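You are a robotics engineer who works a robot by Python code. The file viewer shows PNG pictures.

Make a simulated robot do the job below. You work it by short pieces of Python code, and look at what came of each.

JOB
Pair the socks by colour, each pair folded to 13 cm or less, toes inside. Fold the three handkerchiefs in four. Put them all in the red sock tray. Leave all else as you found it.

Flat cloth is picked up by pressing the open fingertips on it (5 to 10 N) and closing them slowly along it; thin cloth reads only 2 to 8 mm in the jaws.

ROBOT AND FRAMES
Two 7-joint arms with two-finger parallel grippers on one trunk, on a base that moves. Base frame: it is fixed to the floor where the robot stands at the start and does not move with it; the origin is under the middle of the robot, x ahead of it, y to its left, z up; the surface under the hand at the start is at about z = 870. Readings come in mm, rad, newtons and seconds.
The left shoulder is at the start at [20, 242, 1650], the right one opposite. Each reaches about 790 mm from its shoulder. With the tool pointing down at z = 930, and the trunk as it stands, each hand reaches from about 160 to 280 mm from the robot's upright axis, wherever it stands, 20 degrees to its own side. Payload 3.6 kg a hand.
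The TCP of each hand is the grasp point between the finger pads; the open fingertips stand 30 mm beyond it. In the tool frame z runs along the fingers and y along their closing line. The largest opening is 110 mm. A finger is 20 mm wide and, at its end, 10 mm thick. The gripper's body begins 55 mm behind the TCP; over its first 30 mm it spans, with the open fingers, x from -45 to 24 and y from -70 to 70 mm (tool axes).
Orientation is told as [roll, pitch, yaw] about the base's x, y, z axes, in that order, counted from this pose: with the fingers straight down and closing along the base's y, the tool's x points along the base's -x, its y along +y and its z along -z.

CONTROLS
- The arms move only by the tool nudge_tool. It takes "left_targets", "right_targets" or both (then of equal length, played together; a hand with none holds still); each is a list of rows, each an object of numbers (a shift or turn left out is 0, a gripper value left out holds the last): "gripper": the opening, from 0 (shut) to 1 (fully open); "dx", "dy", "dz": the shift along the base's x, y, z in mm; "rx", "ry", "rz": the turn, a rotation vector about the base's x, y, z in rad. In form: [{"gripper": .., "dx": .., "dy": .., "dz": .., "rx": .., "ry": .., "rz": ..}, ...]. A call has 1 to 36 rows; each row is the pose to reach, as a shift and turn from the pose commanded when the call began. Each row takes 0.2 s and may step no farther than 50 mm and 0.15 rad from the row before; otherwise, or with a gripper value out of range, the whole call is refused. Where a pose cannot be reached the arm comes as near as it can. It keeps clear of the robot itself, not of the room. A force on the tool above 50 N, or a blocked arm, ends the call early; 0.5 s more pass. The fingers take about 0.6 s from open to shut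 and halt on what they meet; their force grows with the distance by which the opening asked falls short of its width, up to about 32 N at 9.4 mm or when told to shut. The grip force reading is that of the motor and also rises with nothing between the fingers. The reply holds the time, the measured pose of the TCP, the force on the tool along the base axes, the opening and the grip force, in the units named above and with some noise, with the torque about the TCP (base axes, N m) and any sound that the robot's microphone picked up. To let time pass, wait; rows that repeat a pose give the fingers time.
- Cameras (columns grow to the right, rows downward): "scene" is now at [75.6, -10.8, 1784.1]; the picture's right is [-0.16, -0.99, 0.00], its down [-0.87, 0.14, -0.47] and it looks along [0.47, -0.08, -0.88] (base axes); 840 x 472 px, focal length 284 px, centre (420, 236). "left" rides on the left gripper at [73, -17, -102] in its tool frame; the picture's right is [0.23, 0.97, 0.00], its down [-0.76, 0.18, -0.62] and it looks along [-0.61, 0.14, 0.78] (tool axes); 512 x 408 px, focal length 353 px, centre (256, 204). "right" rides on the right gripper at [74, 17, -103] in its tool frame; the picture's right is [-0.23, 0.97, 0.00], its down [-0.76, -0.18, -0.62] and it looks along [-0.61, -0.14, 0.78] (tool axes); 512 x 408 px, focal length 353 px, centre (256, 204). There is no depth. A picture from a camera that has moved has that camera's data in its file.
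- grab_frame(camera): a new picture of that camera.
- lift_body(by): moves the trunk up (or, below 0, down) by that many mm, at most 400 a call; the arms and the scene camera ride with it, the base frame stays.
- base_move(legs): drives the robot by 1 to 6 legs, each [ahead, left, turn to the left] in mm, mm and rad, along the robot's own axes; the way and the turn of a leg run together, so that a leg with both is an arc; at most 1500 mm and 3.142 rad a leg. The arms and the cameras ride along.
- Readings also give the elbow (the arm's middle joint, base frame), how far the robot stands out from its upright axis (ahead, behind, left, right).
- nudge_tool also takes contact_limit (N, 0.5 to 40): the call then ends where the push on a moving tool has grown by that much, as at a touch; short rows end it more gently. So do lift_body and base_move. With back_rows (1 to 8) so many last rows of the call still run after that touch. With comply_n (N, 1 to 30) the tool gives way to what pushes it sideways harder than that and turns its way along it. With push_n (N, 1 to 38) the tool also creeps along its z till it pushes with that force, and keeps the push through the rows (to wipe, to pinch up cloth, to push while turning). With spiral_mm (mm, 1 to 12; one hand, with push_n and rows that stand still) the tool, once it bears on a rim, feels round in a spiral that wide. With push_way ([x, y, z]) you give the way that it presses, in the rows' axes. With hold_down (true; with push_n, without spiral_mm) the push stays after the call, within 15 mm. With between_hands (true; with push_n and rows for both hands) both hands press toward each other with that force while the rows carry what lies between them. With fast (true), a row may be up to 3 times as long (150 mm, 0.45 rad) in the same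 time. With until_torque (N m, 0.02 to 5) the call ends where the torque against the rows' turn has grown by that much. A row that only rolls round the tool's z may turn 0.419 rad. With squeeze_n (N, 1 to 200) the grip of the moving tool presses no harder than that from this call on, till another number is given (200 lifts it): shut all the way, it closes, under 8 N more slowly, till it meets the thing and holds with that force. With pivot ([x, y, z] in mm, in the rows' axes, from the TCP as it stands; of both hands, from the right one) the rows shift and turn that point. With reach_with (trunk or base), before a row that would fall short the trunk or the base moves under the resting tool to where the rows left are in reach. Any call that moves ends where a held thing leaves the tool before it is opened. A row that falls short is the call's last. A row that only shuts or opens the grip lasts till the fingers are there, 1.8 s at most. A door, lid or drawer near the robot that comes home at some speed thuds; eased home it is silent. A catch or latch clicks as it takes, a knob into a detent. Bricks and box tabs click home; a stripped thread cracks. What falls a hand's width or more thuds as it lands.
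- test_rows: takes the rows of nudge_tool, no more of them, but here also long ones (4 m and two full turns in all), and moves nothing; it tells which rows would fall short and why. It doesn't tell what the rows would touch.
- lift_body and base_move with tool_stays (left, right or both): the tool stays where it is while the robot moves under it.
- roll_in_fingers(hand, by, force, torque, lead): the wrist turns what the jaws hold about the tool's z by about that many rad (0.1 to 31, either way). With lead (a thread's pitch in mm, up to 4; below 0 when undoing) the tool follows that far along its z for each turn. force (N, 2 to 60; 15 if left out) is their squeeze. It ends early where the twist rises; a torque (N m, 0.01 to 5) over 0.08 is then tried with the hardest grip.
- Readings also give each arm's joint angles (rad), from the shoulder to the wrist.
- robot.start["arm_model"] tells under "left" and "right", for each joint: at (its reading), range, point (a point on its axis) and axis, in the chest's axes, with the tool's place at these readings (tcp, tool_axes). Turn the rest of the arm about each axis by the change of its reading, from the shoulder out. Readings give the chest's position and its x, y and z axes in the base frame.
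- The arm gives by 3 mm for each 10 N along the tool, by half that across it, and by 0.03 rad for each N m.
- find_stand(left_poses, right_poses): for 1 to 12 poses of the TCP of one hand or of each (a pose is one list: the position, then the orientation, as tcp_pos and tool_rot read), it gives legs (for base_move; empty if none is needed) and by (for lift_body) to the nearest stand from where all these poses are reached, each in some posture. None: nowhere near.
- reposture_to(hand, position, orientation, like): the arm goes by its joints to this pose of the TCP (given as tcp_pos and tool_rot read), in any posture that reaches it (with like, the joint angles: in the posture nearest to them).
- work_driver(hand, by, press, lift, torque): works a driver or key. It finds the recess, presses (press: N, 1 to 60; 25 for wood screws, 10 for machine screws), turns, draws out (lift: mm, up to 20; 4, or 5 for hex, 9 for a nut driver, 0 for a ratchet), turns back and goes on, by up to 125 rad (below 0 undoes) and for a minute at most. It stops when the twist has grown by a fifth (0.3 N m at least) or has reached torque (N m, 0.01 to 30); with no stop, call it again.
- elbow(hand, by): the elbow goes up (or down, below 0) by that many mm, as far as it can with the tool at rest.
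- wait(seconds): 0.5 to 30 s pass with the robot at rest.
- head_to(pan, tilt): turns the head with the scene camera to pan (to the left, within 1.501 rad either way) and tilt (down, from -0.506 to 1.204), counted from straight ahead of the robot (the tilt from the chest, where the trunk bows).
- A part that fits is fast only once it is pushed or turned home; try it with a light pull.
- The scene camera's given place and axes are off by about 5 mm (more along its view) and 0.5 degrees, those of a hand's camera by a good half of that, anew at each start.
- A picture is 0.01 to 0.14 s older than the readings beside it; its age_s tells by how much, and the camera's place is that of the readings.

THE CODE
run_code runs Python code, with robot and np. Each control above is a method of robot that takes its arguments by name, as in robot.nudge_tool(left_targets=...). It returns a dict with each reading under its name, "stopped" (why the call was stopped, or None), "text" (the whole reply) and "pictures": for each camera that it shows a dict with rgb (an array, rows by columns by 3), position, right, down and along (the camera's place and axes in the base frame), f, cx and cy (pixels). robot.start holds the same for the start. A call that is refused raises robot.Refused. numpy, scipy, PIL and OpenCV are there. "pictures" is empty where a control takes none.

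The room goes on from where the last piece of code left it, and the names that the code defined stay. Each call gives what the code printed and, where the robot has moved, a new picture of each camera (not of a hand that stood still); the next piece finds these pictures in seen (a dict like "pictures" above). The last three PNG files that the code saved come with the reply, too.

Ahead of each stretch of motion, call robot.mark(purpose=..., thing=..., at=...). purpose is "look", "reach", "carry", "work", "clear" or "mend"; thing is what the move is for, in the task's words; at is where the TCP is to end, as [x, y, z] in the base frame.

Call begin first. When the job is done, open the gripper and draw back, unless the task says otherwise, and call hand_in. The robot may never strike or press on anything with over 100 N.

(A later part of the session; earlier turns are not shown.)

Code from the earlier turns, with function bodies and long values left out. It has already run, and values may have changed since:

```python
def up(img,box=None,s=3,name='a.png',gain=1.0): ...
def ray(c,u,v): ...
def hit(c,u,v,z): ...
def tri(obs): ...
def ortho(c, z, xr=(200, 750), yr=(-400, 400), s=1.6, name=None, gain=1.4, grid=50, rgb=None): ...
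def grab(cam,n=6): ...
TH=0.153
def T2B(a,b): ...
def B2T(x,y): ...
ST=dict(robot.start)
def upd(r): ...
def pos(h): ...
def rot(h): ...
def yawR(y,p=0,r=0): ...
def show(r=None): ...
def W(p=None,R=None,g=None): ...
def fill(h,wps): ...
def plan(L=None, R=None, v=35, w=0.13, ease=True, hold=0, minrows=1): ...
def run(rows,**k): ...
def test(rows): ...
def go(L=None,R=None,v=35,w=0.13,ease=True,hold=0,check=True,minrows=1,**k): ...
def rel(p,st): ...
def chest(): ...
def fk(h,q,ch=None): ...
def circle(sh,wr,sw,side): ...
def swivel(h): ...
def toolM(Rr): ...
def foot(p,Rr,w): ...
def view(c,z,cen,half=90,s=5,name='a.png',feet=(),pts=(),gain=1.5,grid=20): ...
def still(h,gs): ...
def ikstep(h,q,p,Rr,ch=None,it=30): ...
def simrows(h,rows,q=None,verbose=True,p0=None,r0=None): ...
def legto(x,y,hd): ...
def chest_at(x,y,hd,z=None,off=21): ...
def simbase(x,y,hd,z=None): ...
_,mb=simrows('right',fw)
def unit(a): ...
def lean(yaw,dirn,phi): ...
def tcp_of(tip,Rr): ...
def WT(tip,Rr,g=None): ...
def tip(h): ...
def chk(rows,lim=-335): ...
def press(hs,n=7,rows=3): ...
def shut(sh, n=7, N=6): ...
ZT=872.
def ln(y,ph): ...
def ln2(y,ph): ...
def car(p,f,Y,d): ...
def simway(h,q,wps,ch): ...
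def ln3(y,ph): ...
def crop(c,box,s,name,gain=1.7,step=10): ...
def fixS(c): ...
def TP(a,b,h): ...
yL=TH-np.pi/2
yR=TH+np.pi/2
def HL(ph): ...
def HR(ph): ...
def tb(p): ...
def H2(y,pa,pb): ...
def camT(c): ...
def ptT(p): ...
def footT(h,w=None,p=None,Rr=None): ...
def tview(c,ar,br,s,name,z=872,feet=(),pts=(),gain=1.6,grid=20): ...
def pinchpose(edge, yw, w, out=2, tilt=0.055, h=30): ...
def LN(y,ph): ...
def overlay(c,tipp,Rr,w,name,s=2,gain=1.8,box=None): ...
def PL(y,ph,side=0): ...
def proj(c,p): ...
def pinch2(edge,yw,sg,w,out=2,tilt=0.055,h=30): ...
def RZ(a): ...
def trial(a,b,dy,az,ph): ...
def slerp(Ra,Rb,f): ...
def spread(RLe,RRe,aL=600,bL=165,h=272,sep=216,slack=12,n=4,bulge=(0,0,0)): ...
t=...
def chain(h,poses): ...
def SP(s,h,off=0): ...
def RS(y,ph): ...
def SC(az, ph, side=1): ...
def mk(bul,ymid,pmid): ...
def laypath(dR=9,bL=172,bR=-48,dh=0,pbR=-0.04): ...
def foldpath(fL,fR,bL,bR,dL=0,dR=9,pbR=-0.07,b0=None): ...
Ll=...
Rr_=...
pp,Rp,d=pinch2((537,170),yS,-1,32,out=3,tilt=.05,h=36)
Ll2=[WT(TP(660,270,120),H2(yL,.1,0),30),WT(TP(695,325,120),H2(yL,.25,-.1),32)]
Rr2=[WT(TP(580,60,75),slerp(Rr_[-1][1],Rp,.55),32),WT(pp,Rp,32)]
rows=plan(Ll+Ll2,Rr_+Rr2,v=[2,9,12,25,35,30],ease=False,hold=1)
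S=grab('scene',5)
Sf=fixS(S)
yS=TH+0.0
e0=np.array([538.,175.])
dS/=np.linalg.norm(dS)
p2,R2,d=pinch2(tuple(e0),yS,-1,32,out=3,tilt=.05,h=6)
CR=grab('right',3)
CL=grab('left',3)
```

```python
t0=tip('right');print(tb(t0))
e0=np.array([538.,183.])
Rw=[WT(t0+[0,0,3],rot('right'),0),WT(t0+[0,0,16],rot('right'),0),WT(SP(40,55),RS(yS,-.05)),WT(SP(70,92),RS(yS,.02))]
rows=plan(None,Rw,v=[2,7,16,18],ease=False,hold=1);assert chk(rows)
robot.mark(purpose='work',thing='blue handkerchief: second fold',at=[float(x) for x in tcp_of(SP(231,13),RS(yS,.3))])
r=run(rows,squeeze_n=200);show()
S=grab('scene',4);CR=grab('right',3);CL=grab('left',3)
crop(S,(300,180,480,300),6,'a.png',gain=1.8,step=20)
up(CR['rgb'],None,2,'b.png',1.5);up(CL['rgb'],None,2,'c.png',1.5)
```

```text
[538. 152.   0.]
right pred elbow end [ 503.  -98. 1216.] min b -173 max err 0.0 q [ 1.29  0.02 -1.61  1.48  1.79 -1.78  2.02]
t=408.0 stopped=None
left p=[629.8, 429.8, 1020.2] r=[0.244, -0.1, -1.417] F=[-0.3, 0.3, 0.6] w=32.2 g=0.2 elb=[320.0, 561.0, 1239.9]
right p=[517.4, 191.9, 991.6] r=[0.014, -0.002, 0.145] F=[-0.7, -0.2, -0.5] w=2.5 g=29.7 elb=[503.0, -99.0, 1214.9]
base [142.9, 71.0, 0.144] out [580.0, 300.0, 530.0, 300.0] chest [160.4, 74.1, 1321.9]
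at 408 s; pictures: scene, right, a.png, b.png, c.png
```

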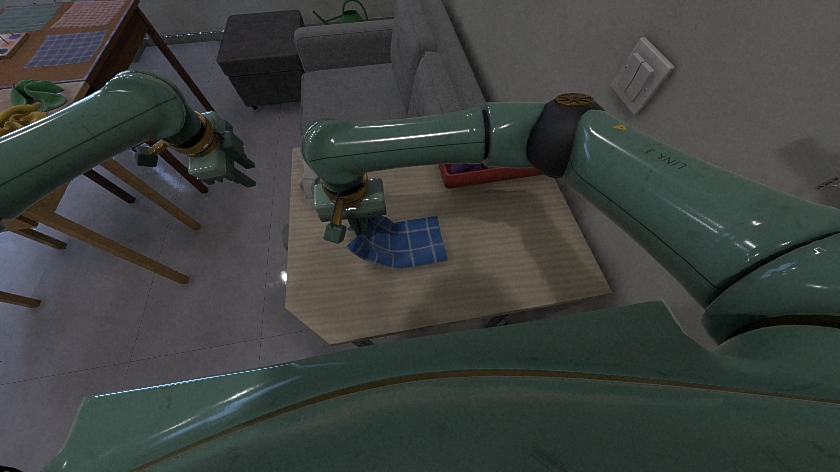

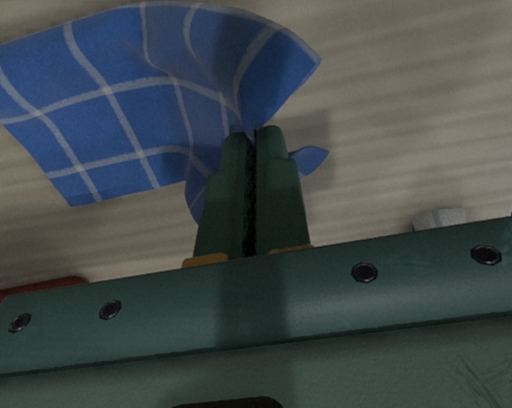

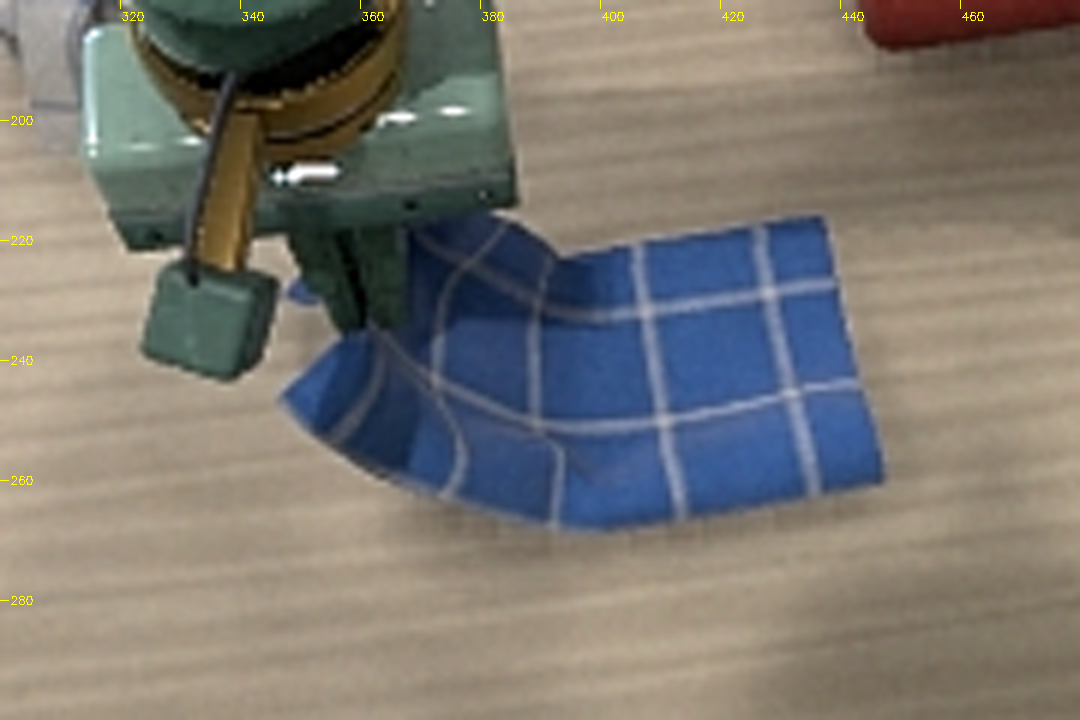

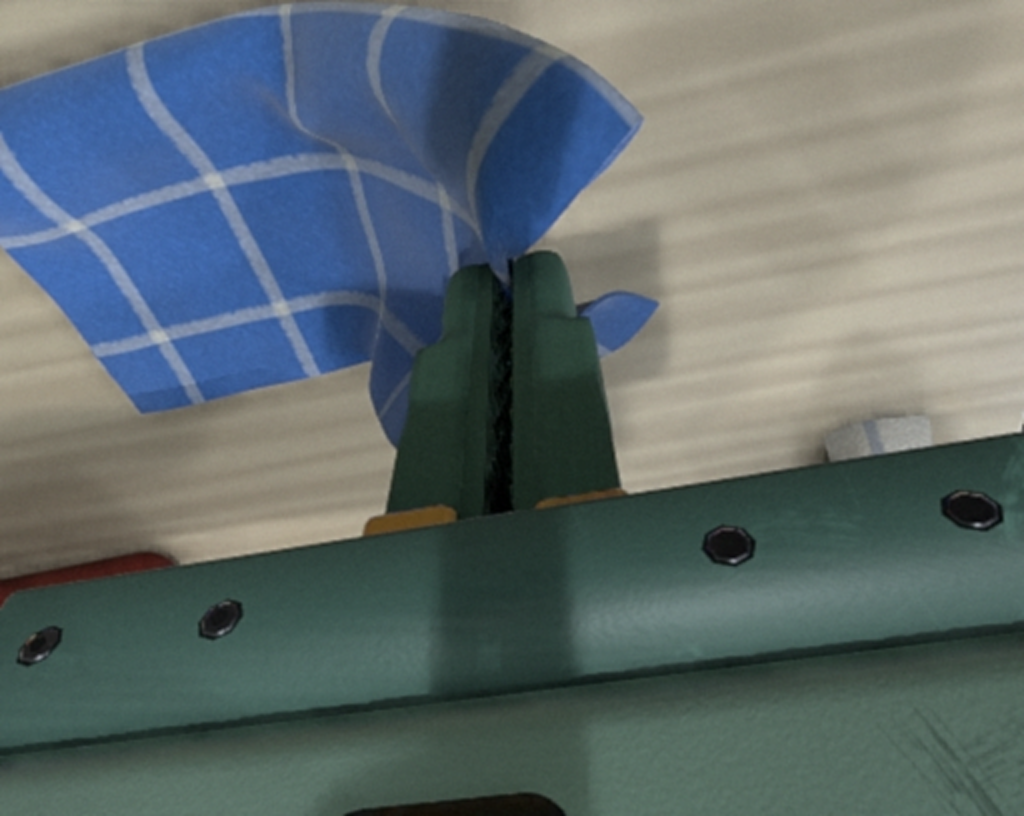

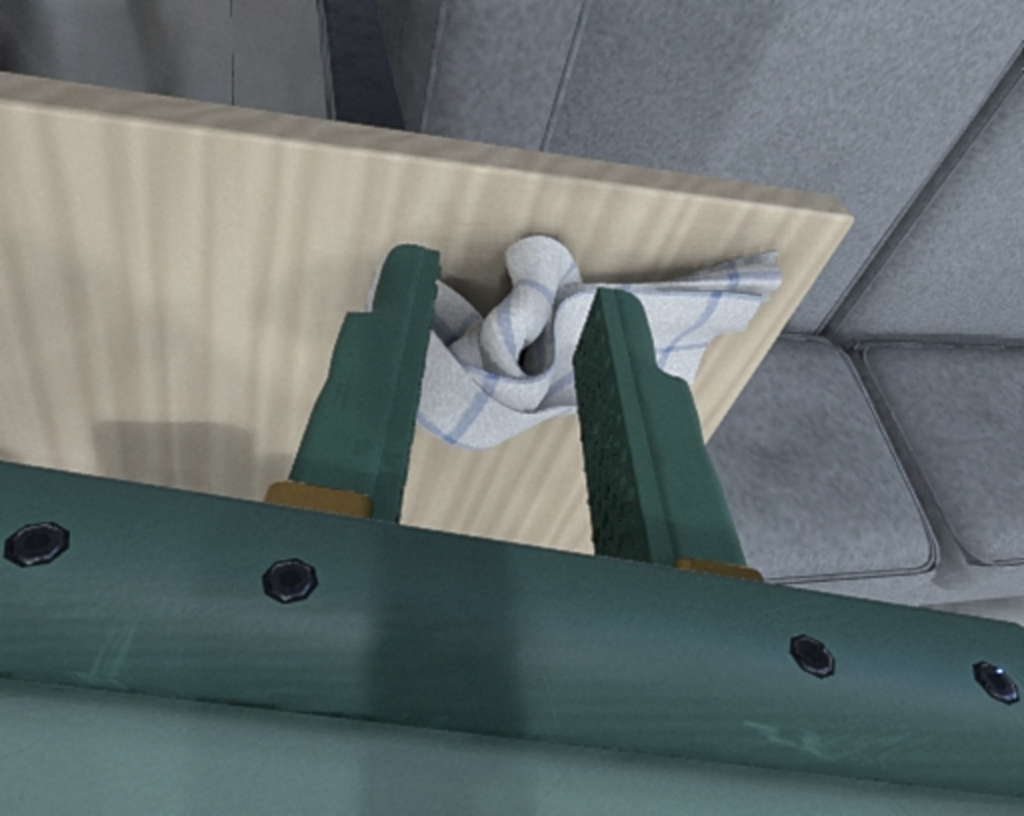

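```python
Sf=fixS(S)
A=hit(Sf,437.5,215.5,ZT+3);B=hit(Sf,447.5,260.5,ZT+6);print(tb(A),tb(B),tb(hit(CR,70.5,206.5,ZT+3)))
mid=B2T(*((A+B)/2)[:2]);e0=mid-dS*241;print(mid,e0)
Rw=[WT(SP(120,98),RS(yS,.12)),WT(SP(160,70),RS(yS,.22)),WT(SP(192,44),RS(yS,.28)),WT(SP(210,28),RS(yS,.3))]
rows=plan(None,Rw,v=18,hold=0);assert chk(rows)
r=run(rows);show()
S=grab('scene',4);CR=grab('right',3)
tview(fixS(S),(440,660),(-130,130),3.6,'a.png',gain=1.8)
up(CR['rgb'],None,2,'b.png',1.5)
```

```text
[604. -63.   3.] [483. -61.   6.] [603. -53.   3.]
[543.52194787 -61.62695106] [537.66942332 179.30197613]
right pred elbow end [ 459. -281. 1164.] min b -348 max err 0.0 q [ 1.    0.6  -1.45  1.78  1.53 -1.37  1.53]
elbow near wall
Traceback (most recent call last):
  File "code197", line 5, in <module>
    rows=plan(None,Rw,v=18,hold=0);assert chk(rows)
                                          ~~~^^^^^^
AssertionError
at 408 s; pictures: scene
```

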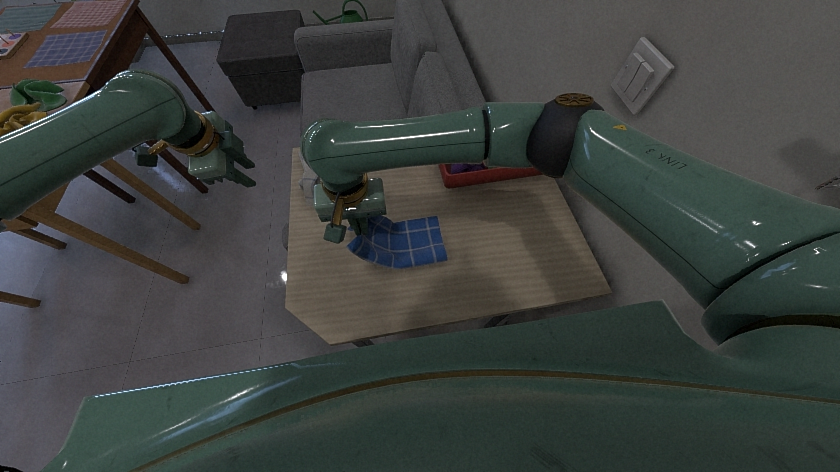

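```python
print(swivel('right'))
r=upd(robot.elbow(hand='right',by=-95));print(swivel('right'),ST['right_joint angles'],ST['right_elbow'])
rows=plan(None,Rw,v=18,hold=0);assert chk(rows)
r=run(rows);show()
S=grab('scene',4);CR=grab('right',3)
tview(fixS(S),(440,660),(-130,130),3.6,'a.png',gain=1.8)
up(CR['rgb'],None,2,'b.png',1.5)
```

```text
(79, 1)
(42, 1) [0.874, -0.061, -1.115, 1.477, 1.616, -2.356, 2.103] [442.1, -83.0, 1118.0]
right pred elbow end [ 375. -237. 1061.] min b -291 max err 0.0 q [ 0.5   0.38 -0.76  1.78  1.44 -1.96  1.48]
t=411.9 stopped=None
left p=[629.7, 429.3, 1020.6] r=[0.246, -0.1, -1.417] F=[-0.3, 0.1, 0.5] w=32.2 g=0.1 elb=[321.1, 560.9, 1239.8]
right p=[542.9, 43.7, 928.3] r=[0.299, -0.003, 0.159] F=[-0.5, 0.6, -0.5] w=2.5 g=30.5 elb=[375.9, -237.0, 1062.1]
base [142.9, 71.0, 0.144] out [580.0, 300.0, 530.0, 410.0] chest [160.4, 73.5, 1321.3]
at 412 s; pictures: scene, right, a.png, b.png
```

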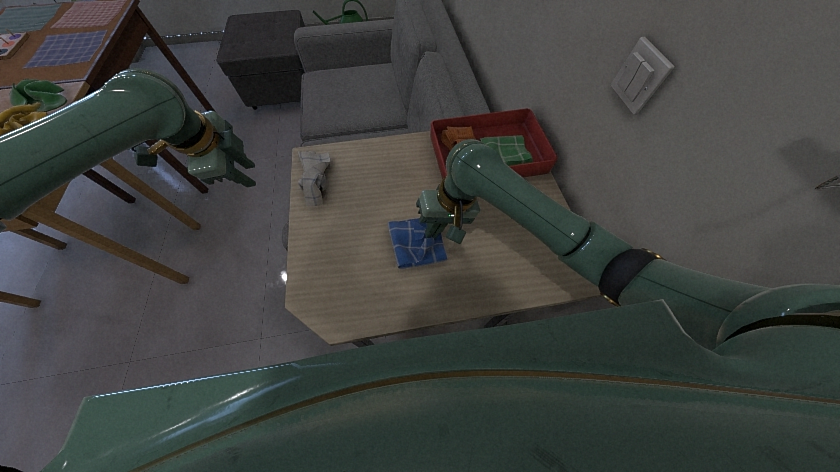

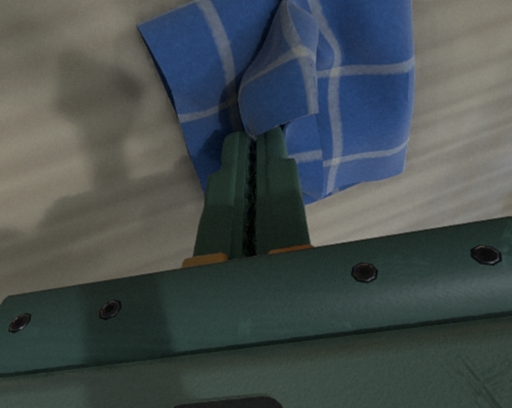

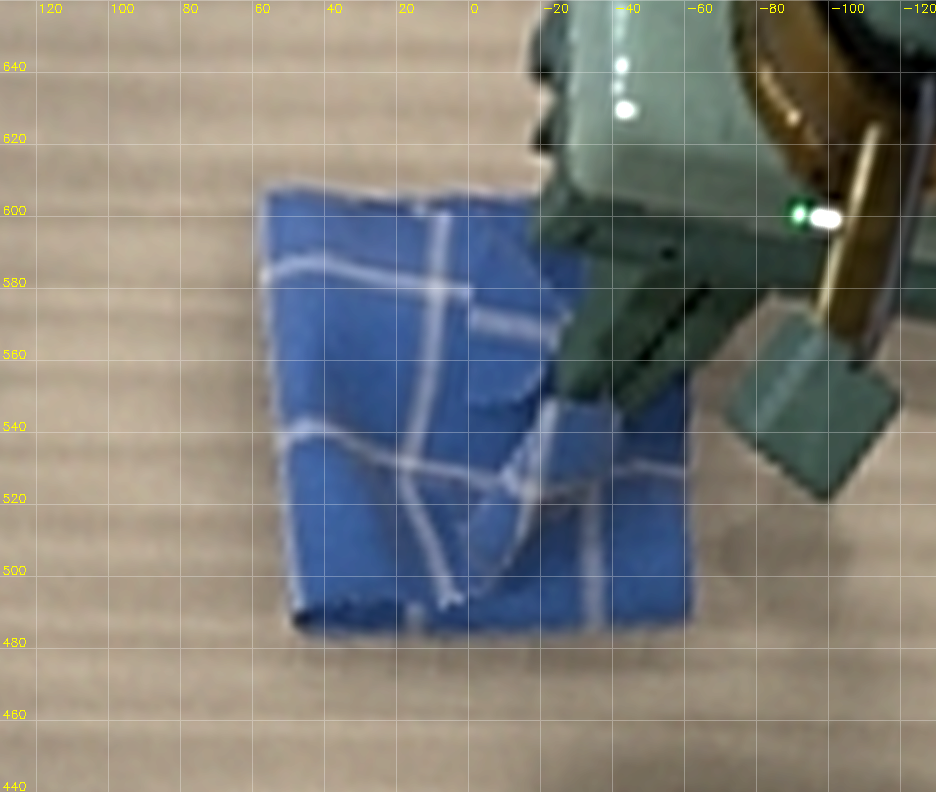

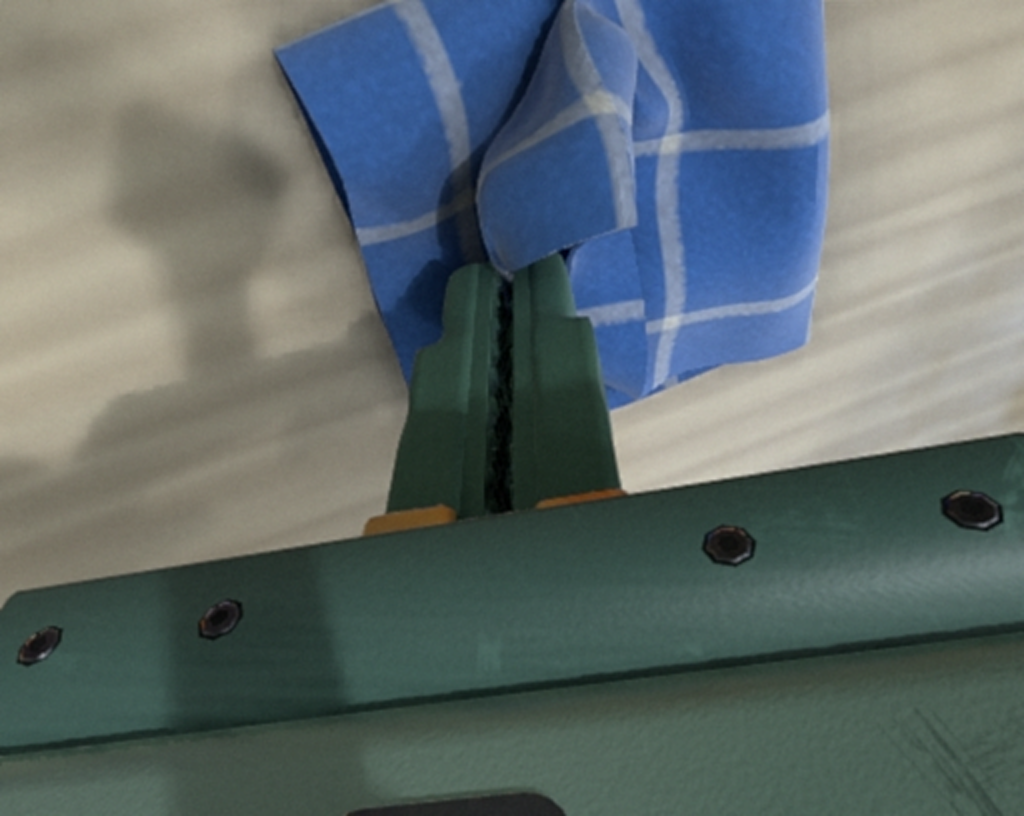

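```python
Rw=[WT(SP(215,15),RS(yS,.28),0),WT(SP(217,14),RS(yS,.26),13),WT(SP(228,14),RS(yS,.22),22),WT(SP(254,14),RS(yS,.2),22),WT(SP(266,24),RS(yS,.2),24),WT(SP(272,62),RS(yS,.15),30)]
rows=plan(None,Rw,v=[12,2,7,11,13,22],ease=False,hold=1);assert chk(rows)
r=run(rows);show()
S=grab('scene',4);CR=grab('right',3)
tview(fixS(S),(440,660),(-130,130),3.6,'a.png',gain=1.8)
up(CR['rgb'],None,2,'b.png',1.5)
```

```text
right pred elbow end [ 396. -273. 1089.] min b -330 max err 0.0 q [ 0.59  0.52 -0.79  1.89  1.62 -2.17  1.66]
t=414.3 stopped=None
left p=[629.8, 429.3, 1020.4] r=[0.244, -0.1, -1.417] F=[-0.3, 0.2, 0.5] w=32.2 g=0.1 elb=[321.1, 560.9, 1239.8]
right p=[552.7, -13.8, 963.6] r=[0.154, 0.002, 0.15] F=[-0.6, -0.2, -0.5] w=30.4 g=0.2 elb=[394.9, -273.9, 1090.1]
base [142.9, 71.0, 0.144] out [580.0, 300.0, 530.0, 450.0] chest [160.5, 73.6, 1321.3]
at 414 s; pictures: scene, right, a.png, b.png
```

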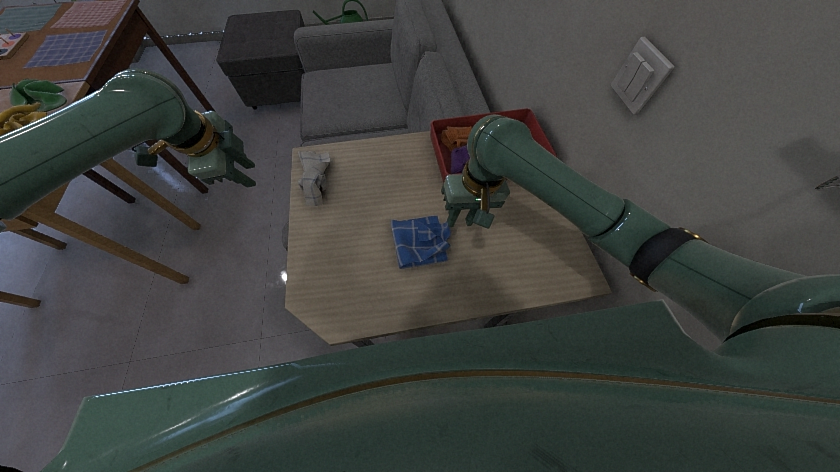

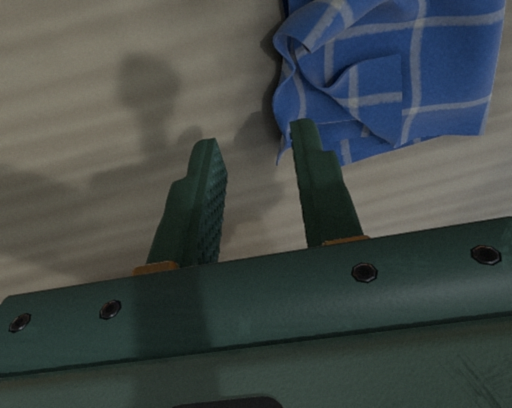

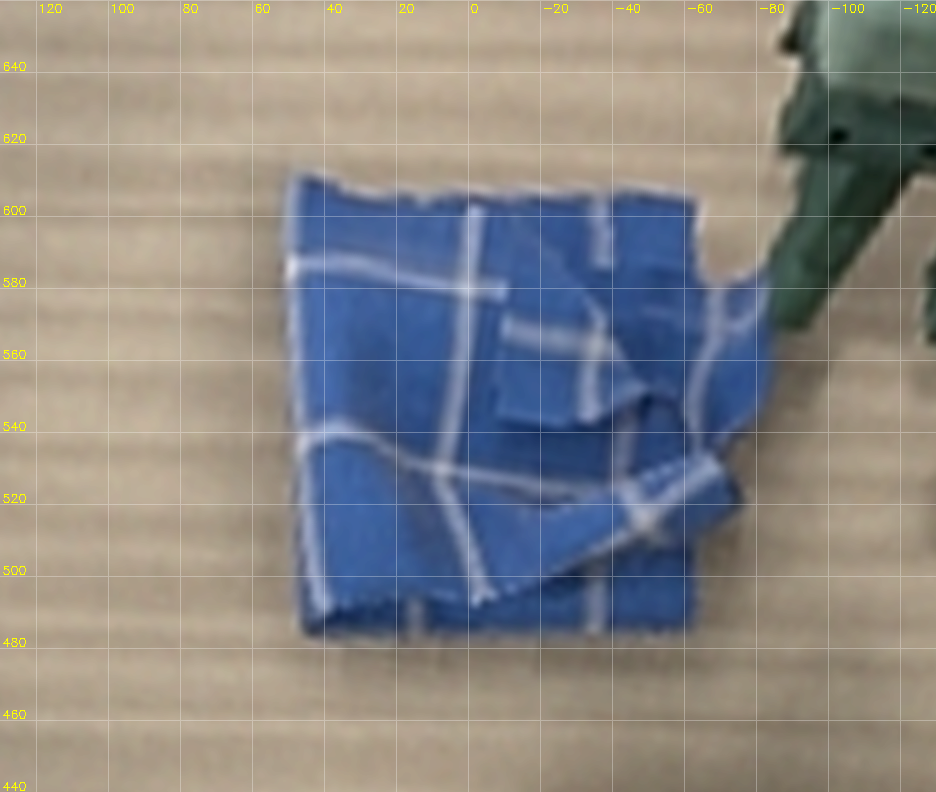

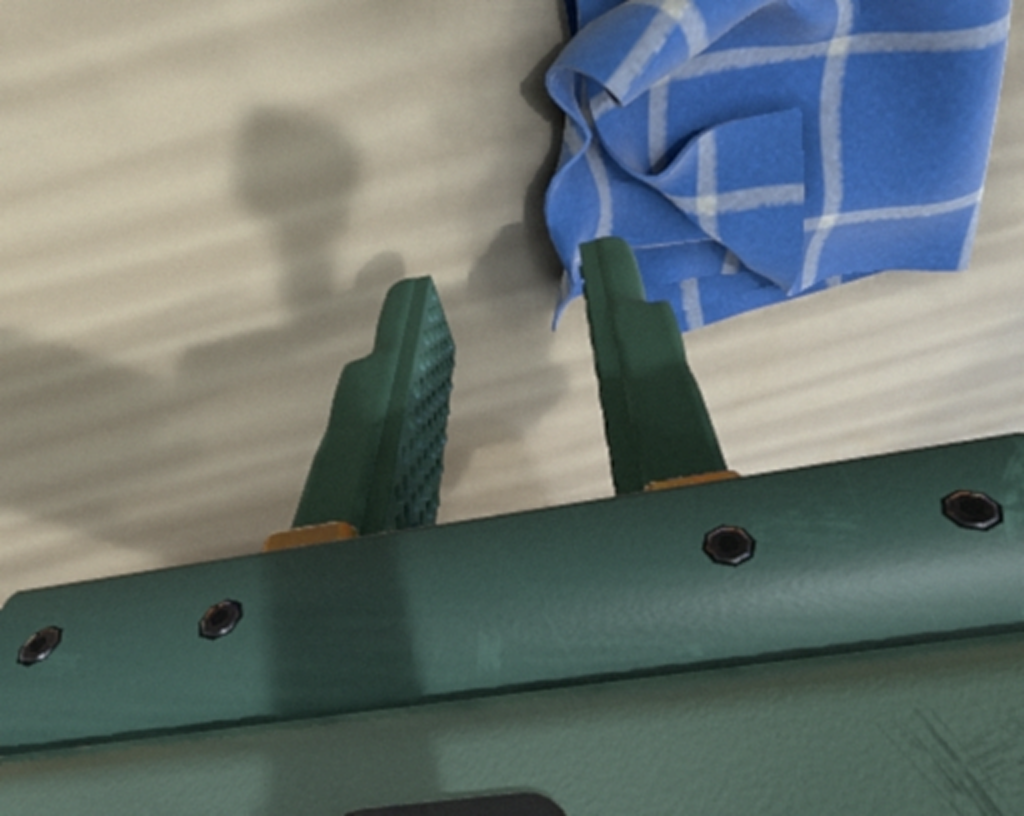

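```python
S=grab('scene',8);CR=grab('right',8)
crop(S,(385,208,460,275),14,'a.png',gain=2.2,step=5)
crop(CR,(255,0,512,180),4,'b.png',gain=1.7,step=10)
```

```text
at 414 s; pictures: a.png, b.png
```

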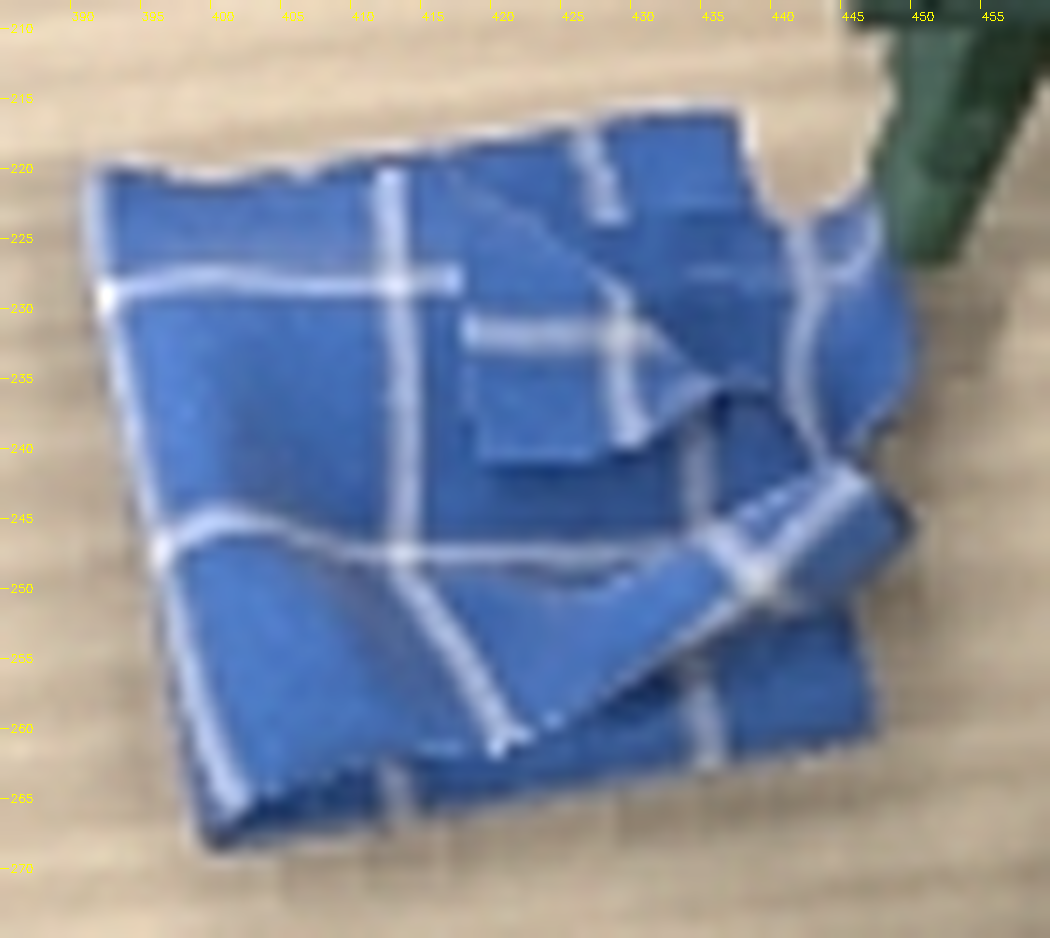

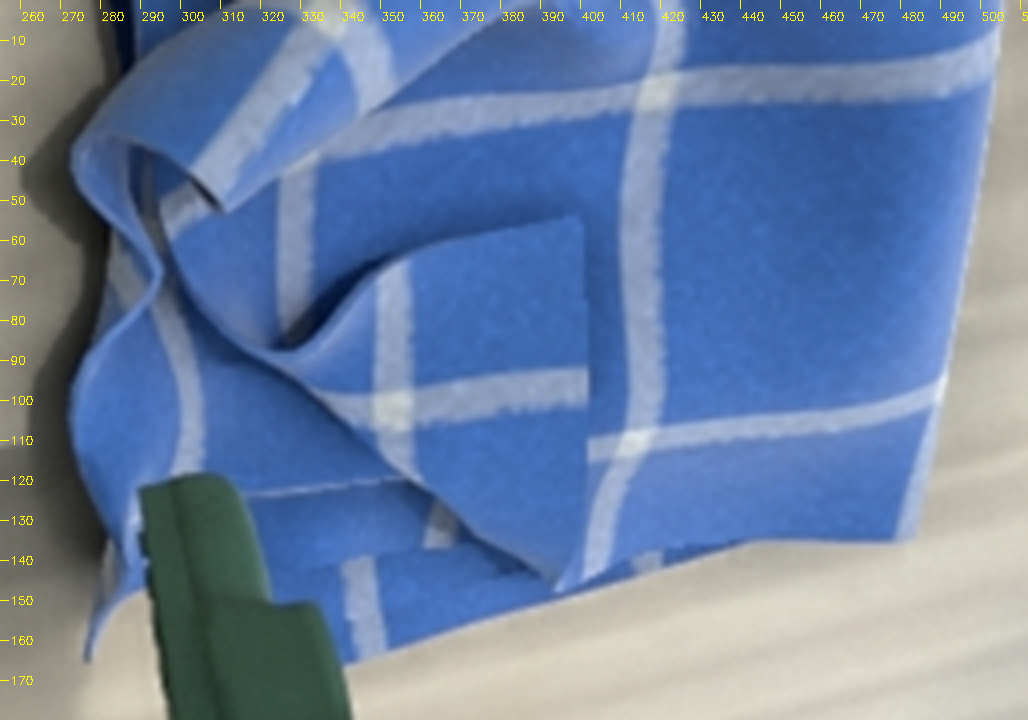

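```python
Sf=fixS(S);t0=tip('right');M=toolM(rot('right'));w=ST['right_gripper_width']
for sg in (-1,1): print('scene tip pred',proj(Sf,t0+M[:,0]*10+M[:,1]*sg*(w/2+5)).round(1))
for n,s,rr in [('L3 corner',(448,221.5),(276,165)),('L3 stripe end',(447.5,225),(284,138)),('L3 24/24',(442.5,227.5),(303,122)),('L3 edge',(450,232),(273,105)),('L3 edge2',(444.5,239),(295,68)),('T',(445.5,242),(310,52)),('loop',(450,245.5),(273,39)),('ear corner',(419,241),(400,54)),('ear x',(429.3,231.5),(353,103)),('L4 72/72',(413.7,247.3),(419,23)),('L4 72/24',(413,228),(414,110)),('spine',(392.5,229),(490,98))]:
    p,e=tri([(Sf,*s),(CR,*rr)]);print(n,tb(p),e)
crop(S,(430,205,480,250),18,'a.png',gain=2.2,step=5)
_,_,pts,_=fk('left',ST['left_joint angles']);print([tb(p) for p in pts],tb(tip('left')))
```

```text
scene tip pred [468.4 225.3]
scene tip pred [450.4 226.5]
L3 corner [580. -82.  15.] [np.float64(3.4), np.float64(3.4)]
L3 stripe end [561. -76.  26.] [np.float64(0.6), np.float64(0.6)]
L3 24/24 [557. -64.  23.] [np.float64(0.1), np.float64(0.1)]
L3 edge [543. -78.  25.] [np.float64(0.1), np.float64(0.1)]
L3 edge2 [530. -63.  20.] [np.float64(0.0), np.float64(0.0)]
T [516. -60.  37.] [np.float64(2.7), np.float64(2.7)]
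loop [513. -71.  19.] [np.float64(1.0), np.float64(1.0)]
ear corner [539.  -6.  13.] [np.float64(1.2), np.float64(1.2)]
ear x [558. -34.  15.] [np.float64(0.8), np.float64(0.8)]
L4 72/72 [529.   8.   5.] [np.float64(1.0), np.float64(1.0)]
L4 72/24 [573.   2.  15.] [np.float64(0.6), np.float64(0.6)]
spine [580.  49.  14.] [np.float64(1.0), np.float64(1.0)]
[array([190., 222., 449.]), array([190., 290., 449.]), array([248., 360., 425.]), array([402., 506., 368.]), array([491., 470., 351.]), array([641., 347., 332.]), array([655., 341., 279.])] [695. 325. 119.]
at 414 s; pictures: a.png
```

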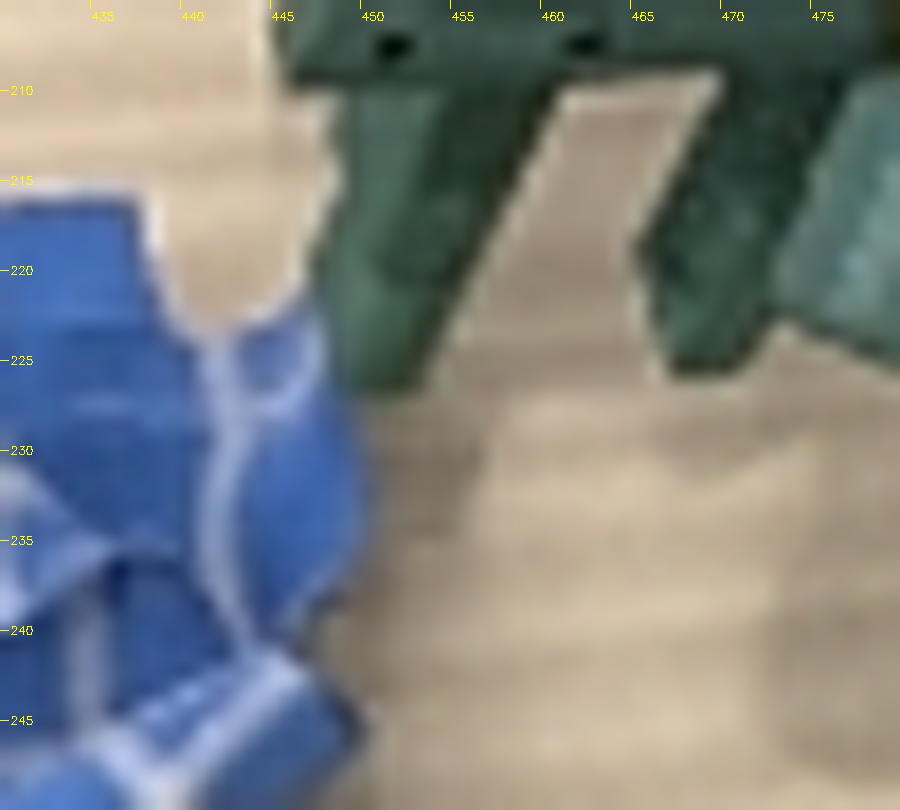

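```python
se,_=tri([(Sf,447.5,225),(CR,284,138)])
for h in (10,15,20,25,30,35): q=hit(CR,276,165,ZT+h);print(h,tb(q),np.linalg.norm(q-se).round(1))
Rg=H2(TH+np.pi,0.0,0.68)
Rw=[WT(TP(555,-92,66),H2(TH+1.0,0,0.2),28),WT(TP(565,-100,55),H2(TH+2.1,0,0.42),28),WT(TP(574,-108,30),Rg,26)]
chain('right',Rw+[WT(TP(574,-74,22),Rg)]);print(swivel('right'))
```

```text
10 [587. -82.  10.] 30.9
15 [584. -83.  15.] 25.9
20 [581. -83.  20.] 21.5
25 [578. -83.  25.] 17.9
30 [574. -84.  30.] 15.7
35 [571. -84.  35.] 15.7
right [555. -98.  95.] [ 0.58  0.5  -0.73  1.85  1.63 -2.15  0.6 ] 0.0 elb [ 348. -327.  214.]
right [ 565. -112.   82.] [ 0.45  0.51 -0.54  1.78  1.63 -1.95 -0.82] 0.0 elb [ 320. -333.  201.]
right [ 574. -127.   53.] [ 0.34  0.45 -0.34  1.59  1.73 -1.8  -2.24] 0.0 elb [ 295. -322.  184.]
right [574. -93.  45.] [ 0.35  0.39 -0.38  1.59  1.65 -1.77 -2.22] 0.0 elb [ 299. -301.  176.]
(47, 0)
at 414 s; pictures: none, as the robot has not moved
```

```python
Rw=[WT(TP(556,-88,66),H2(TH+1.0,0,0.2),28),WT(TP(566,-94,55),H2(TH+2.1,0,0.42),28),WT(TP(576,-100,24),Rg,26)]
rows=plan(None,Rw,v=30,w=0.24,hold=1);print(len(rows['right_targets']))
t=robot.test_rows(**rows)['text'];print(t[:200]);_,mb=simrows('right',rows);assert 'short' not in t and mb>-336
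robot.mark(purpose='mend',thing='blue handkerchief: take a corner to refold it',at=[float(x) for x in tcp_of(TP(576,-63,18),Rg)])
r=run(rows,fast=True);show()
S=grab('scene',5);CR=grab('right',5)
crop(S,(410,190,490,260),13,'a.png',gain=2.2,step=5)
overlay(CR,TP(576,-63,18),Rg,26,'b.png')
```

```text
16
right hand would fall short: row 15, 16 (row 15: joint 5, 7 at its end (1 is at the shoulder); short by 2.0 mm and 0.105 rad; another posture of the arm reaches the last pose; with reach_with the robo
right pred elbow end [ 343. -269. 1055.] min b -330 max err 0.0 q [ 0.35  0.44 -0.36  1.57  1.7  -1.77 -2.25]
Traceback (most recent call last):
  File "code203", line 3, in <module>
    t=robot.test_rows(**rows)['text'];print(t[:200]);_,mb=simrows('right',rows);assert 'short' not in t and mb>-336
                                                                                       ^^^^^^^^^^^^^^^^^^^^^^^^^^^^
AssertionError
at 414 s; pictures: scene
```

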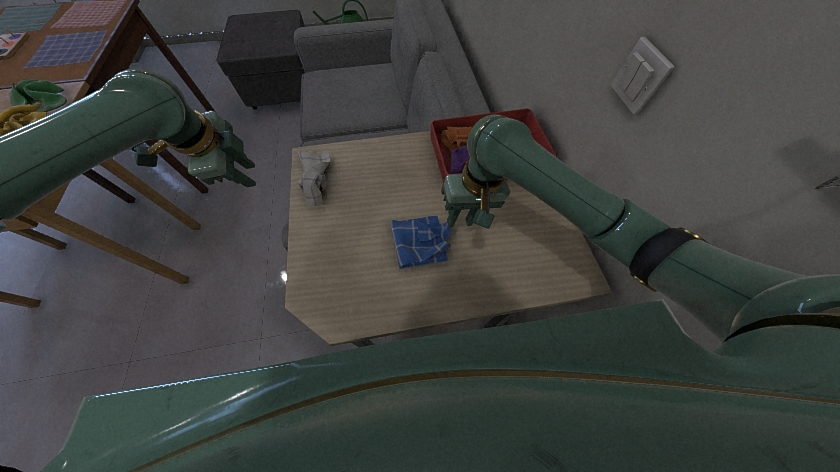

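```python
Rg=RZ(-0.15)*H2(TH+np.pi,0.0,0.68)
print((Rg*rot('right').inv()).magnitude())
Rw=[WT(TP(555,-88,66),H2(TH+1.0,0,0.2),28),WT(TP(563,-94,55),H2(TH+2.0,0,0.42),28),WT(TP(571,-100,24),Rg,26)]
rows=plan(None,Rw,v=30,w=0.24,hold=1);print(len(rows['right_targets']))
t=robot.test_rows(**rows)['text'];print(t[:200]);_,mb=simrows('right',rows);assert 'short' not in t and mb>-338
robot.mark(purpose='mend',thing='blue handkerchief: take a corner to refold it',at=[float(x) for x in tcp_of(TP(576,-63,18),Rg)])
r=run(rows,fast=True);show()
S=grab('scene',5);CR=grab('right',5)
crop(S,(410,190,490,260),13,'a.png',gain=2.2,step=5)
overlay(CR,TP(576,-63,18),Rg,26,'b.png')
```

```text
3.008018982313727
15
every row is in reach
right pred elbow end [ 322. -280. 1050.] min b -331 max err 0.0 q [ 0.27  0.47 -0.35  1.68  1.6  -1.65 -2.15]
t=417.4 stopped=None
left p=[629.8, 429.3, 1020.5] r=[0.244, -0.1, -1.417] F=[-0.1, 0.0, 0.5] w=32.2 g=0.1 elb=[321.1, 560.9, 1239.8]
right p=[579.4, -29.8, 919.0] r=[-0.681, -0.005, -3.136] F=[-1.1, -0.1, -0.8] w=27.4 g=0.1 elb=[322.0, -279.9, 1050.0]
base [142.9, 71.0, 0.144] out [580.0, 300.0, 530.0, 450.0] chest [160.6, 73.6, 1321.1]
at 417 s; pictures: scene, right, a.png, b.png
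```

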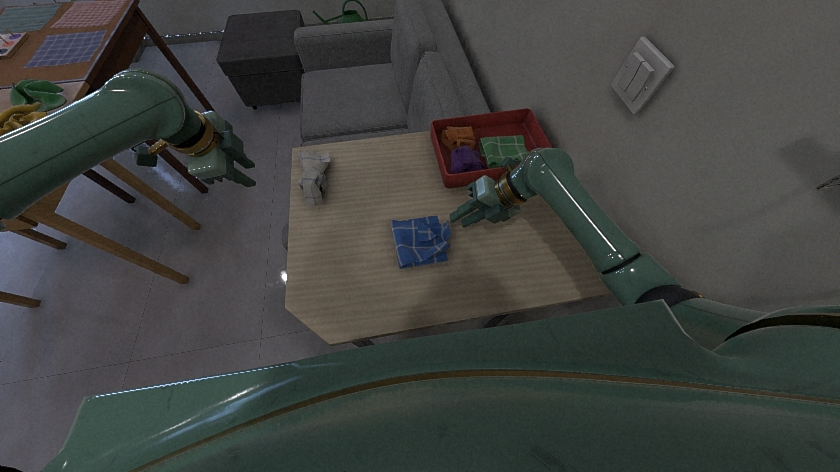

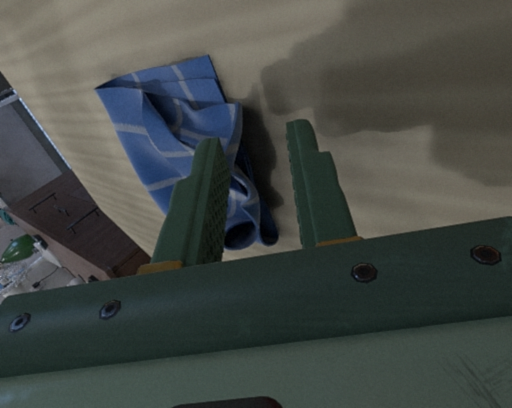

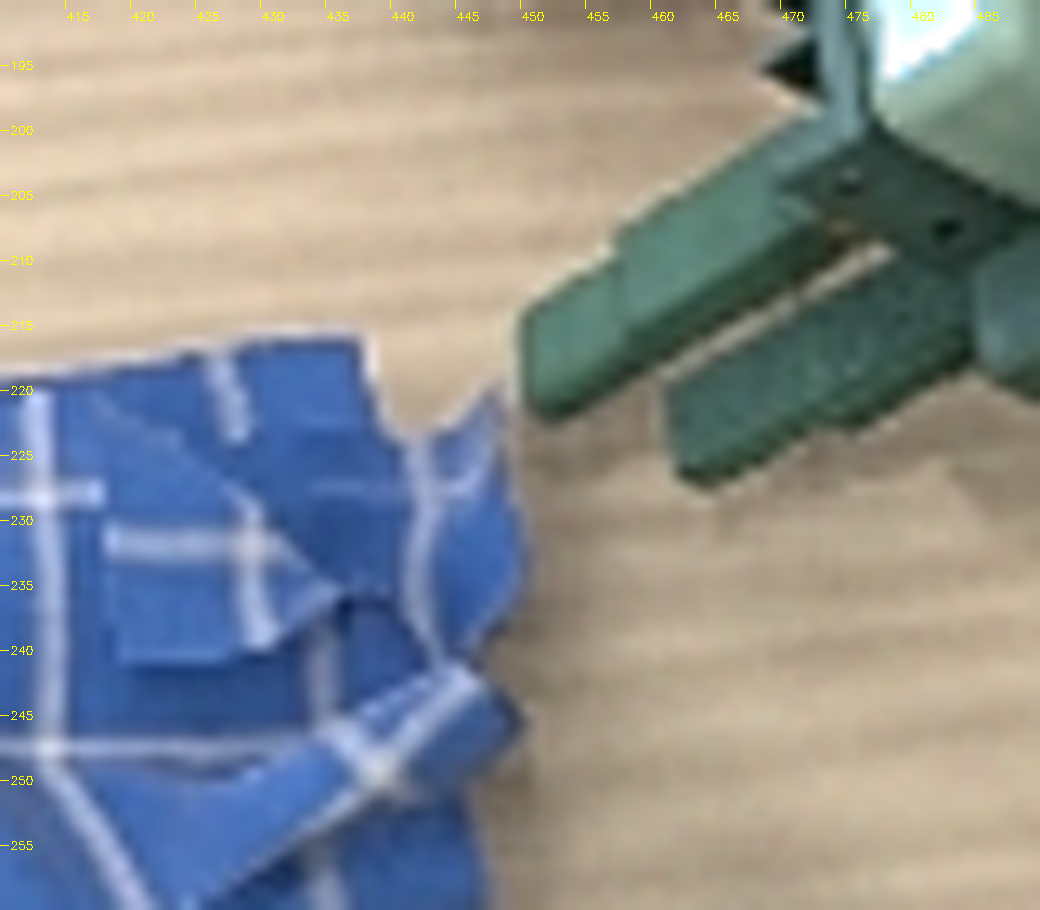

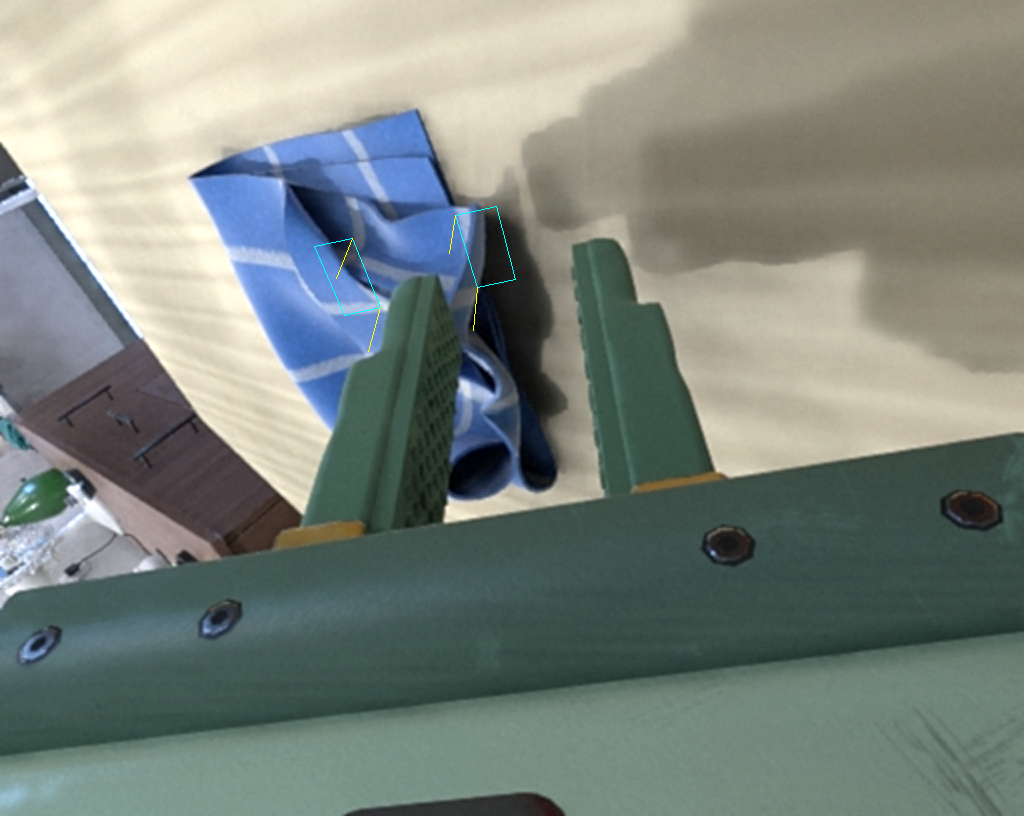

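```python
crop(CR,(160,60,280,200),7,'a.png',gain=1.9,step=10)
Sf=fixS(S);t0=tip('right');M=toolM(rot('right'));w=ST['right_gripper_width']
for sg in (-1,1): print('scene tip pred',[proj(Sf,t0+M[:,0]*x+M[:,1]*sg*(w/2)).round(1) for x in (-10,10)])
for n,s,rr in [('corner',(448.3,219.3),(240,104)),('edge24',(442,223.5),(215,106)),('stripe',(447.5,225),(241,133))]:
    p,e=tri([(Sf,*s),(CR,*rr)]);print(n,tb(p),e,((p-t0)@M).round(1))
print(tb(t0))
```

```text
scene tip pred [array([452.3, 222.2]), array([451.7, 214.7])]
scene tip pred [array([460.8, 225.9]), array([460. , 218.5])]
corner [585. -84.  10.] [np.float64(0.5), np.float64(0.5)] [12.2 -4.3 21.2]
edge24 [582. -66.   7.] [np.float64(4.2), np.float64(4.2)] [  6.  -16.   34.4]
stripe [570. -79.  11.] [np.float64(1.1), np.float64(1.1)] [-3.3 -7.3 22.9]
[571. -99.  24.]
at 417 s; pictures: a.png
```

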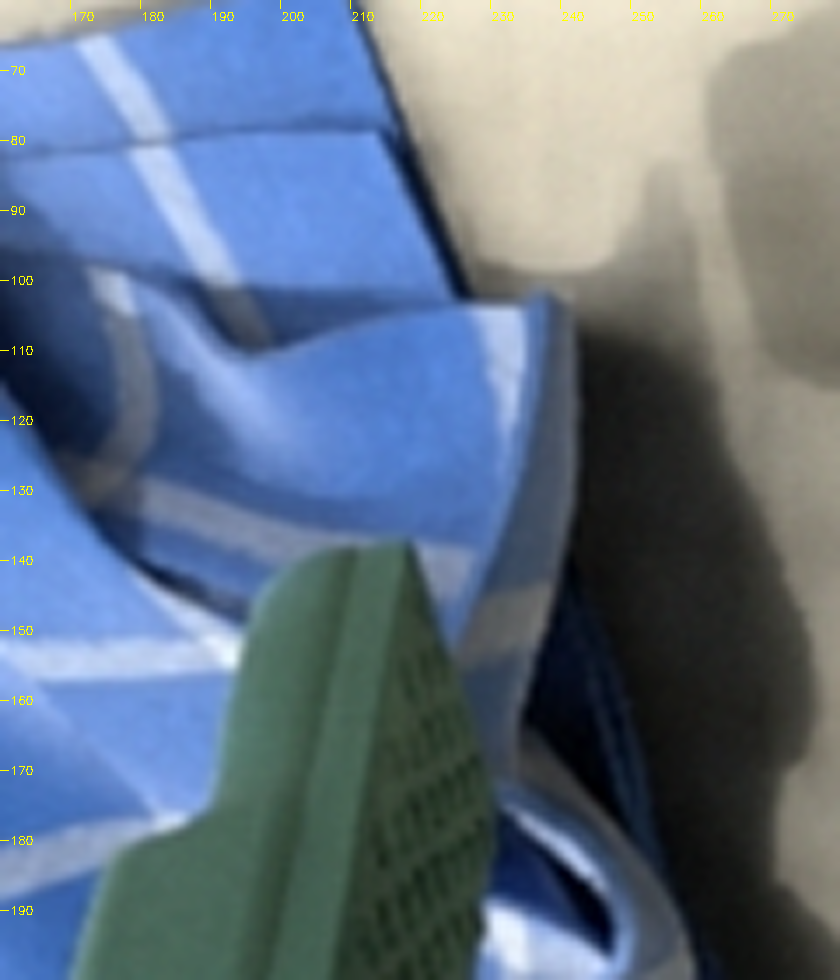

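```python
Sr=dict(Sf);Sr['cx']=Sf['cx']+0.5;Sr['cy']=Sf['cy']+0.3
for n,s,rr in [('corner',(448.3,219.3),(238,102)),('edge24',(442,223.5),(231,104)),('stripe',(447.5,225),(227,148)),('stripe edge',(447.5,225),(238,147)),('L2 corner',(437.3,215.8),(208.5,55)),('72',(435,227.5),(176,131))]:
    p,e=tri([(Sr,*s),(CR,*rr)]);print(n,tb(p),e,((p-t0)@M).round(1))
for h in (5,10,15,20,25): print(h,tb(hit(CR,238,102,ZT+h)),tb(hit(CR,231,104,ZT+h)),tb(hit(Sr,448.3,219.3,ZT+h)))
```

```text
corner [586. -83.  10.] [np.float64(0.4), np.float64(0.4)] [13.  -5.1 22. ]
edge24 [582. -68.   1.] [np.float64(0.3), np.float64(0.3)] [  6.7 -11.2  37.8]
stripe [567. -76.  19.] [np.float64(1.6), np.float64(1.6)] [ -7.3 -14.8  17.7]
stripe edge [567. -77.  16.] [np.float64(0.6), np.float64(0.6)] [ -7.1 -11.2  19.1]
L2 corner [607. -62.  -2.] [np.float64(0.1), np.float64(0.1)] [ 30.2 -16.8  46. ]
72 [572. -44.  18.] [np.float64(7.6), np.float64(7.6)] [ -7.  -39.1  38.8]
5 [585. -77.   5.] [584. -72.   5.] [589. -85.   5.]
10 [587. -83.  10.] [586. -78.  10.] [586. -84.  10.]
15 [589. -89.  15.] [588. -84.  15.] [583. -82.  15.]
20 [591. -95.  20.] [590. -90.  20.] [580. -81.  20.]
25 [ 593. -101.   25.] [592. -96.  25.] [577. -80.  25.]
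at 417 s; pictures: none, as the robot has not moved
```

```python
ph=0.42;Rg2=RZ(-0.15)*H2(TH+np.pi,0.0,ph);yv=toolM(Rg2)[:,1];yv=yv*np.sign(yv[2])
def cen(a,b,h,w): return TP(a,b,h)+yv*w/2
Rw=[WT(cen(576,-92,5,24),Rg2,24),WT(cen(577,-84,3.5,20),Rg2,20),WT(cen(578,-76,3.5,13),Rg2,13),WT(cen(579,-69.5,4,0),Rg2,0)]
print([tb(w[0]+toolM(Rg2)[:,2]*30) for w in Rw])
rows=plan(None,Rw,v=[9,4,3,1.5],ease=False,hold=2);print(len(rows['right_targets']));assert chk(rows,-338)
r=run(rows,squeeze_n=200);show()
S=grab('scene',4);CR=grab('right',4)
crop(S,(410,190,490,260),13,'a.png',gain=2.2,step=5)
crop(CR,(100,40,360,280),4,'b.png',gain=1.9,step=20)
```

```text
[array([578., -81.,  10.]), array([578., -75.,   8.]), array([579., -70.,   6.]), array([579., -70.,   4.])]
10
right pred elbow end [ 353. -244. 1051.] min b -320 max err 0.0 q [ 0.4   0.38 -0.55  1.65  1.38 -1.78 -1.88]
t=419.5 stopped=None
left p=[629.8, 429.3, 1020.4] r=[0.244, -0.1, -1.417] F=[0.0, 0.1, 0.5] w=32.2 g=0.1 elb=[321.1, 560.9, 1239.8]
right p=[582.7, 7.0, 904.4] r=[-0.417, 0.003, -3.14] F=[-0.5, -0.2, 0.3] w=1.6 g=32.3 elb=[353.9, -246.0, 1052.0]
base [142.9, 71.0, 0.144] out [580.0, 300.0, 530.0, 420.0] chest [160.5, 73.6, 1321.1]
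at 420 s; pictures: scene, right, a.png, b.png
```

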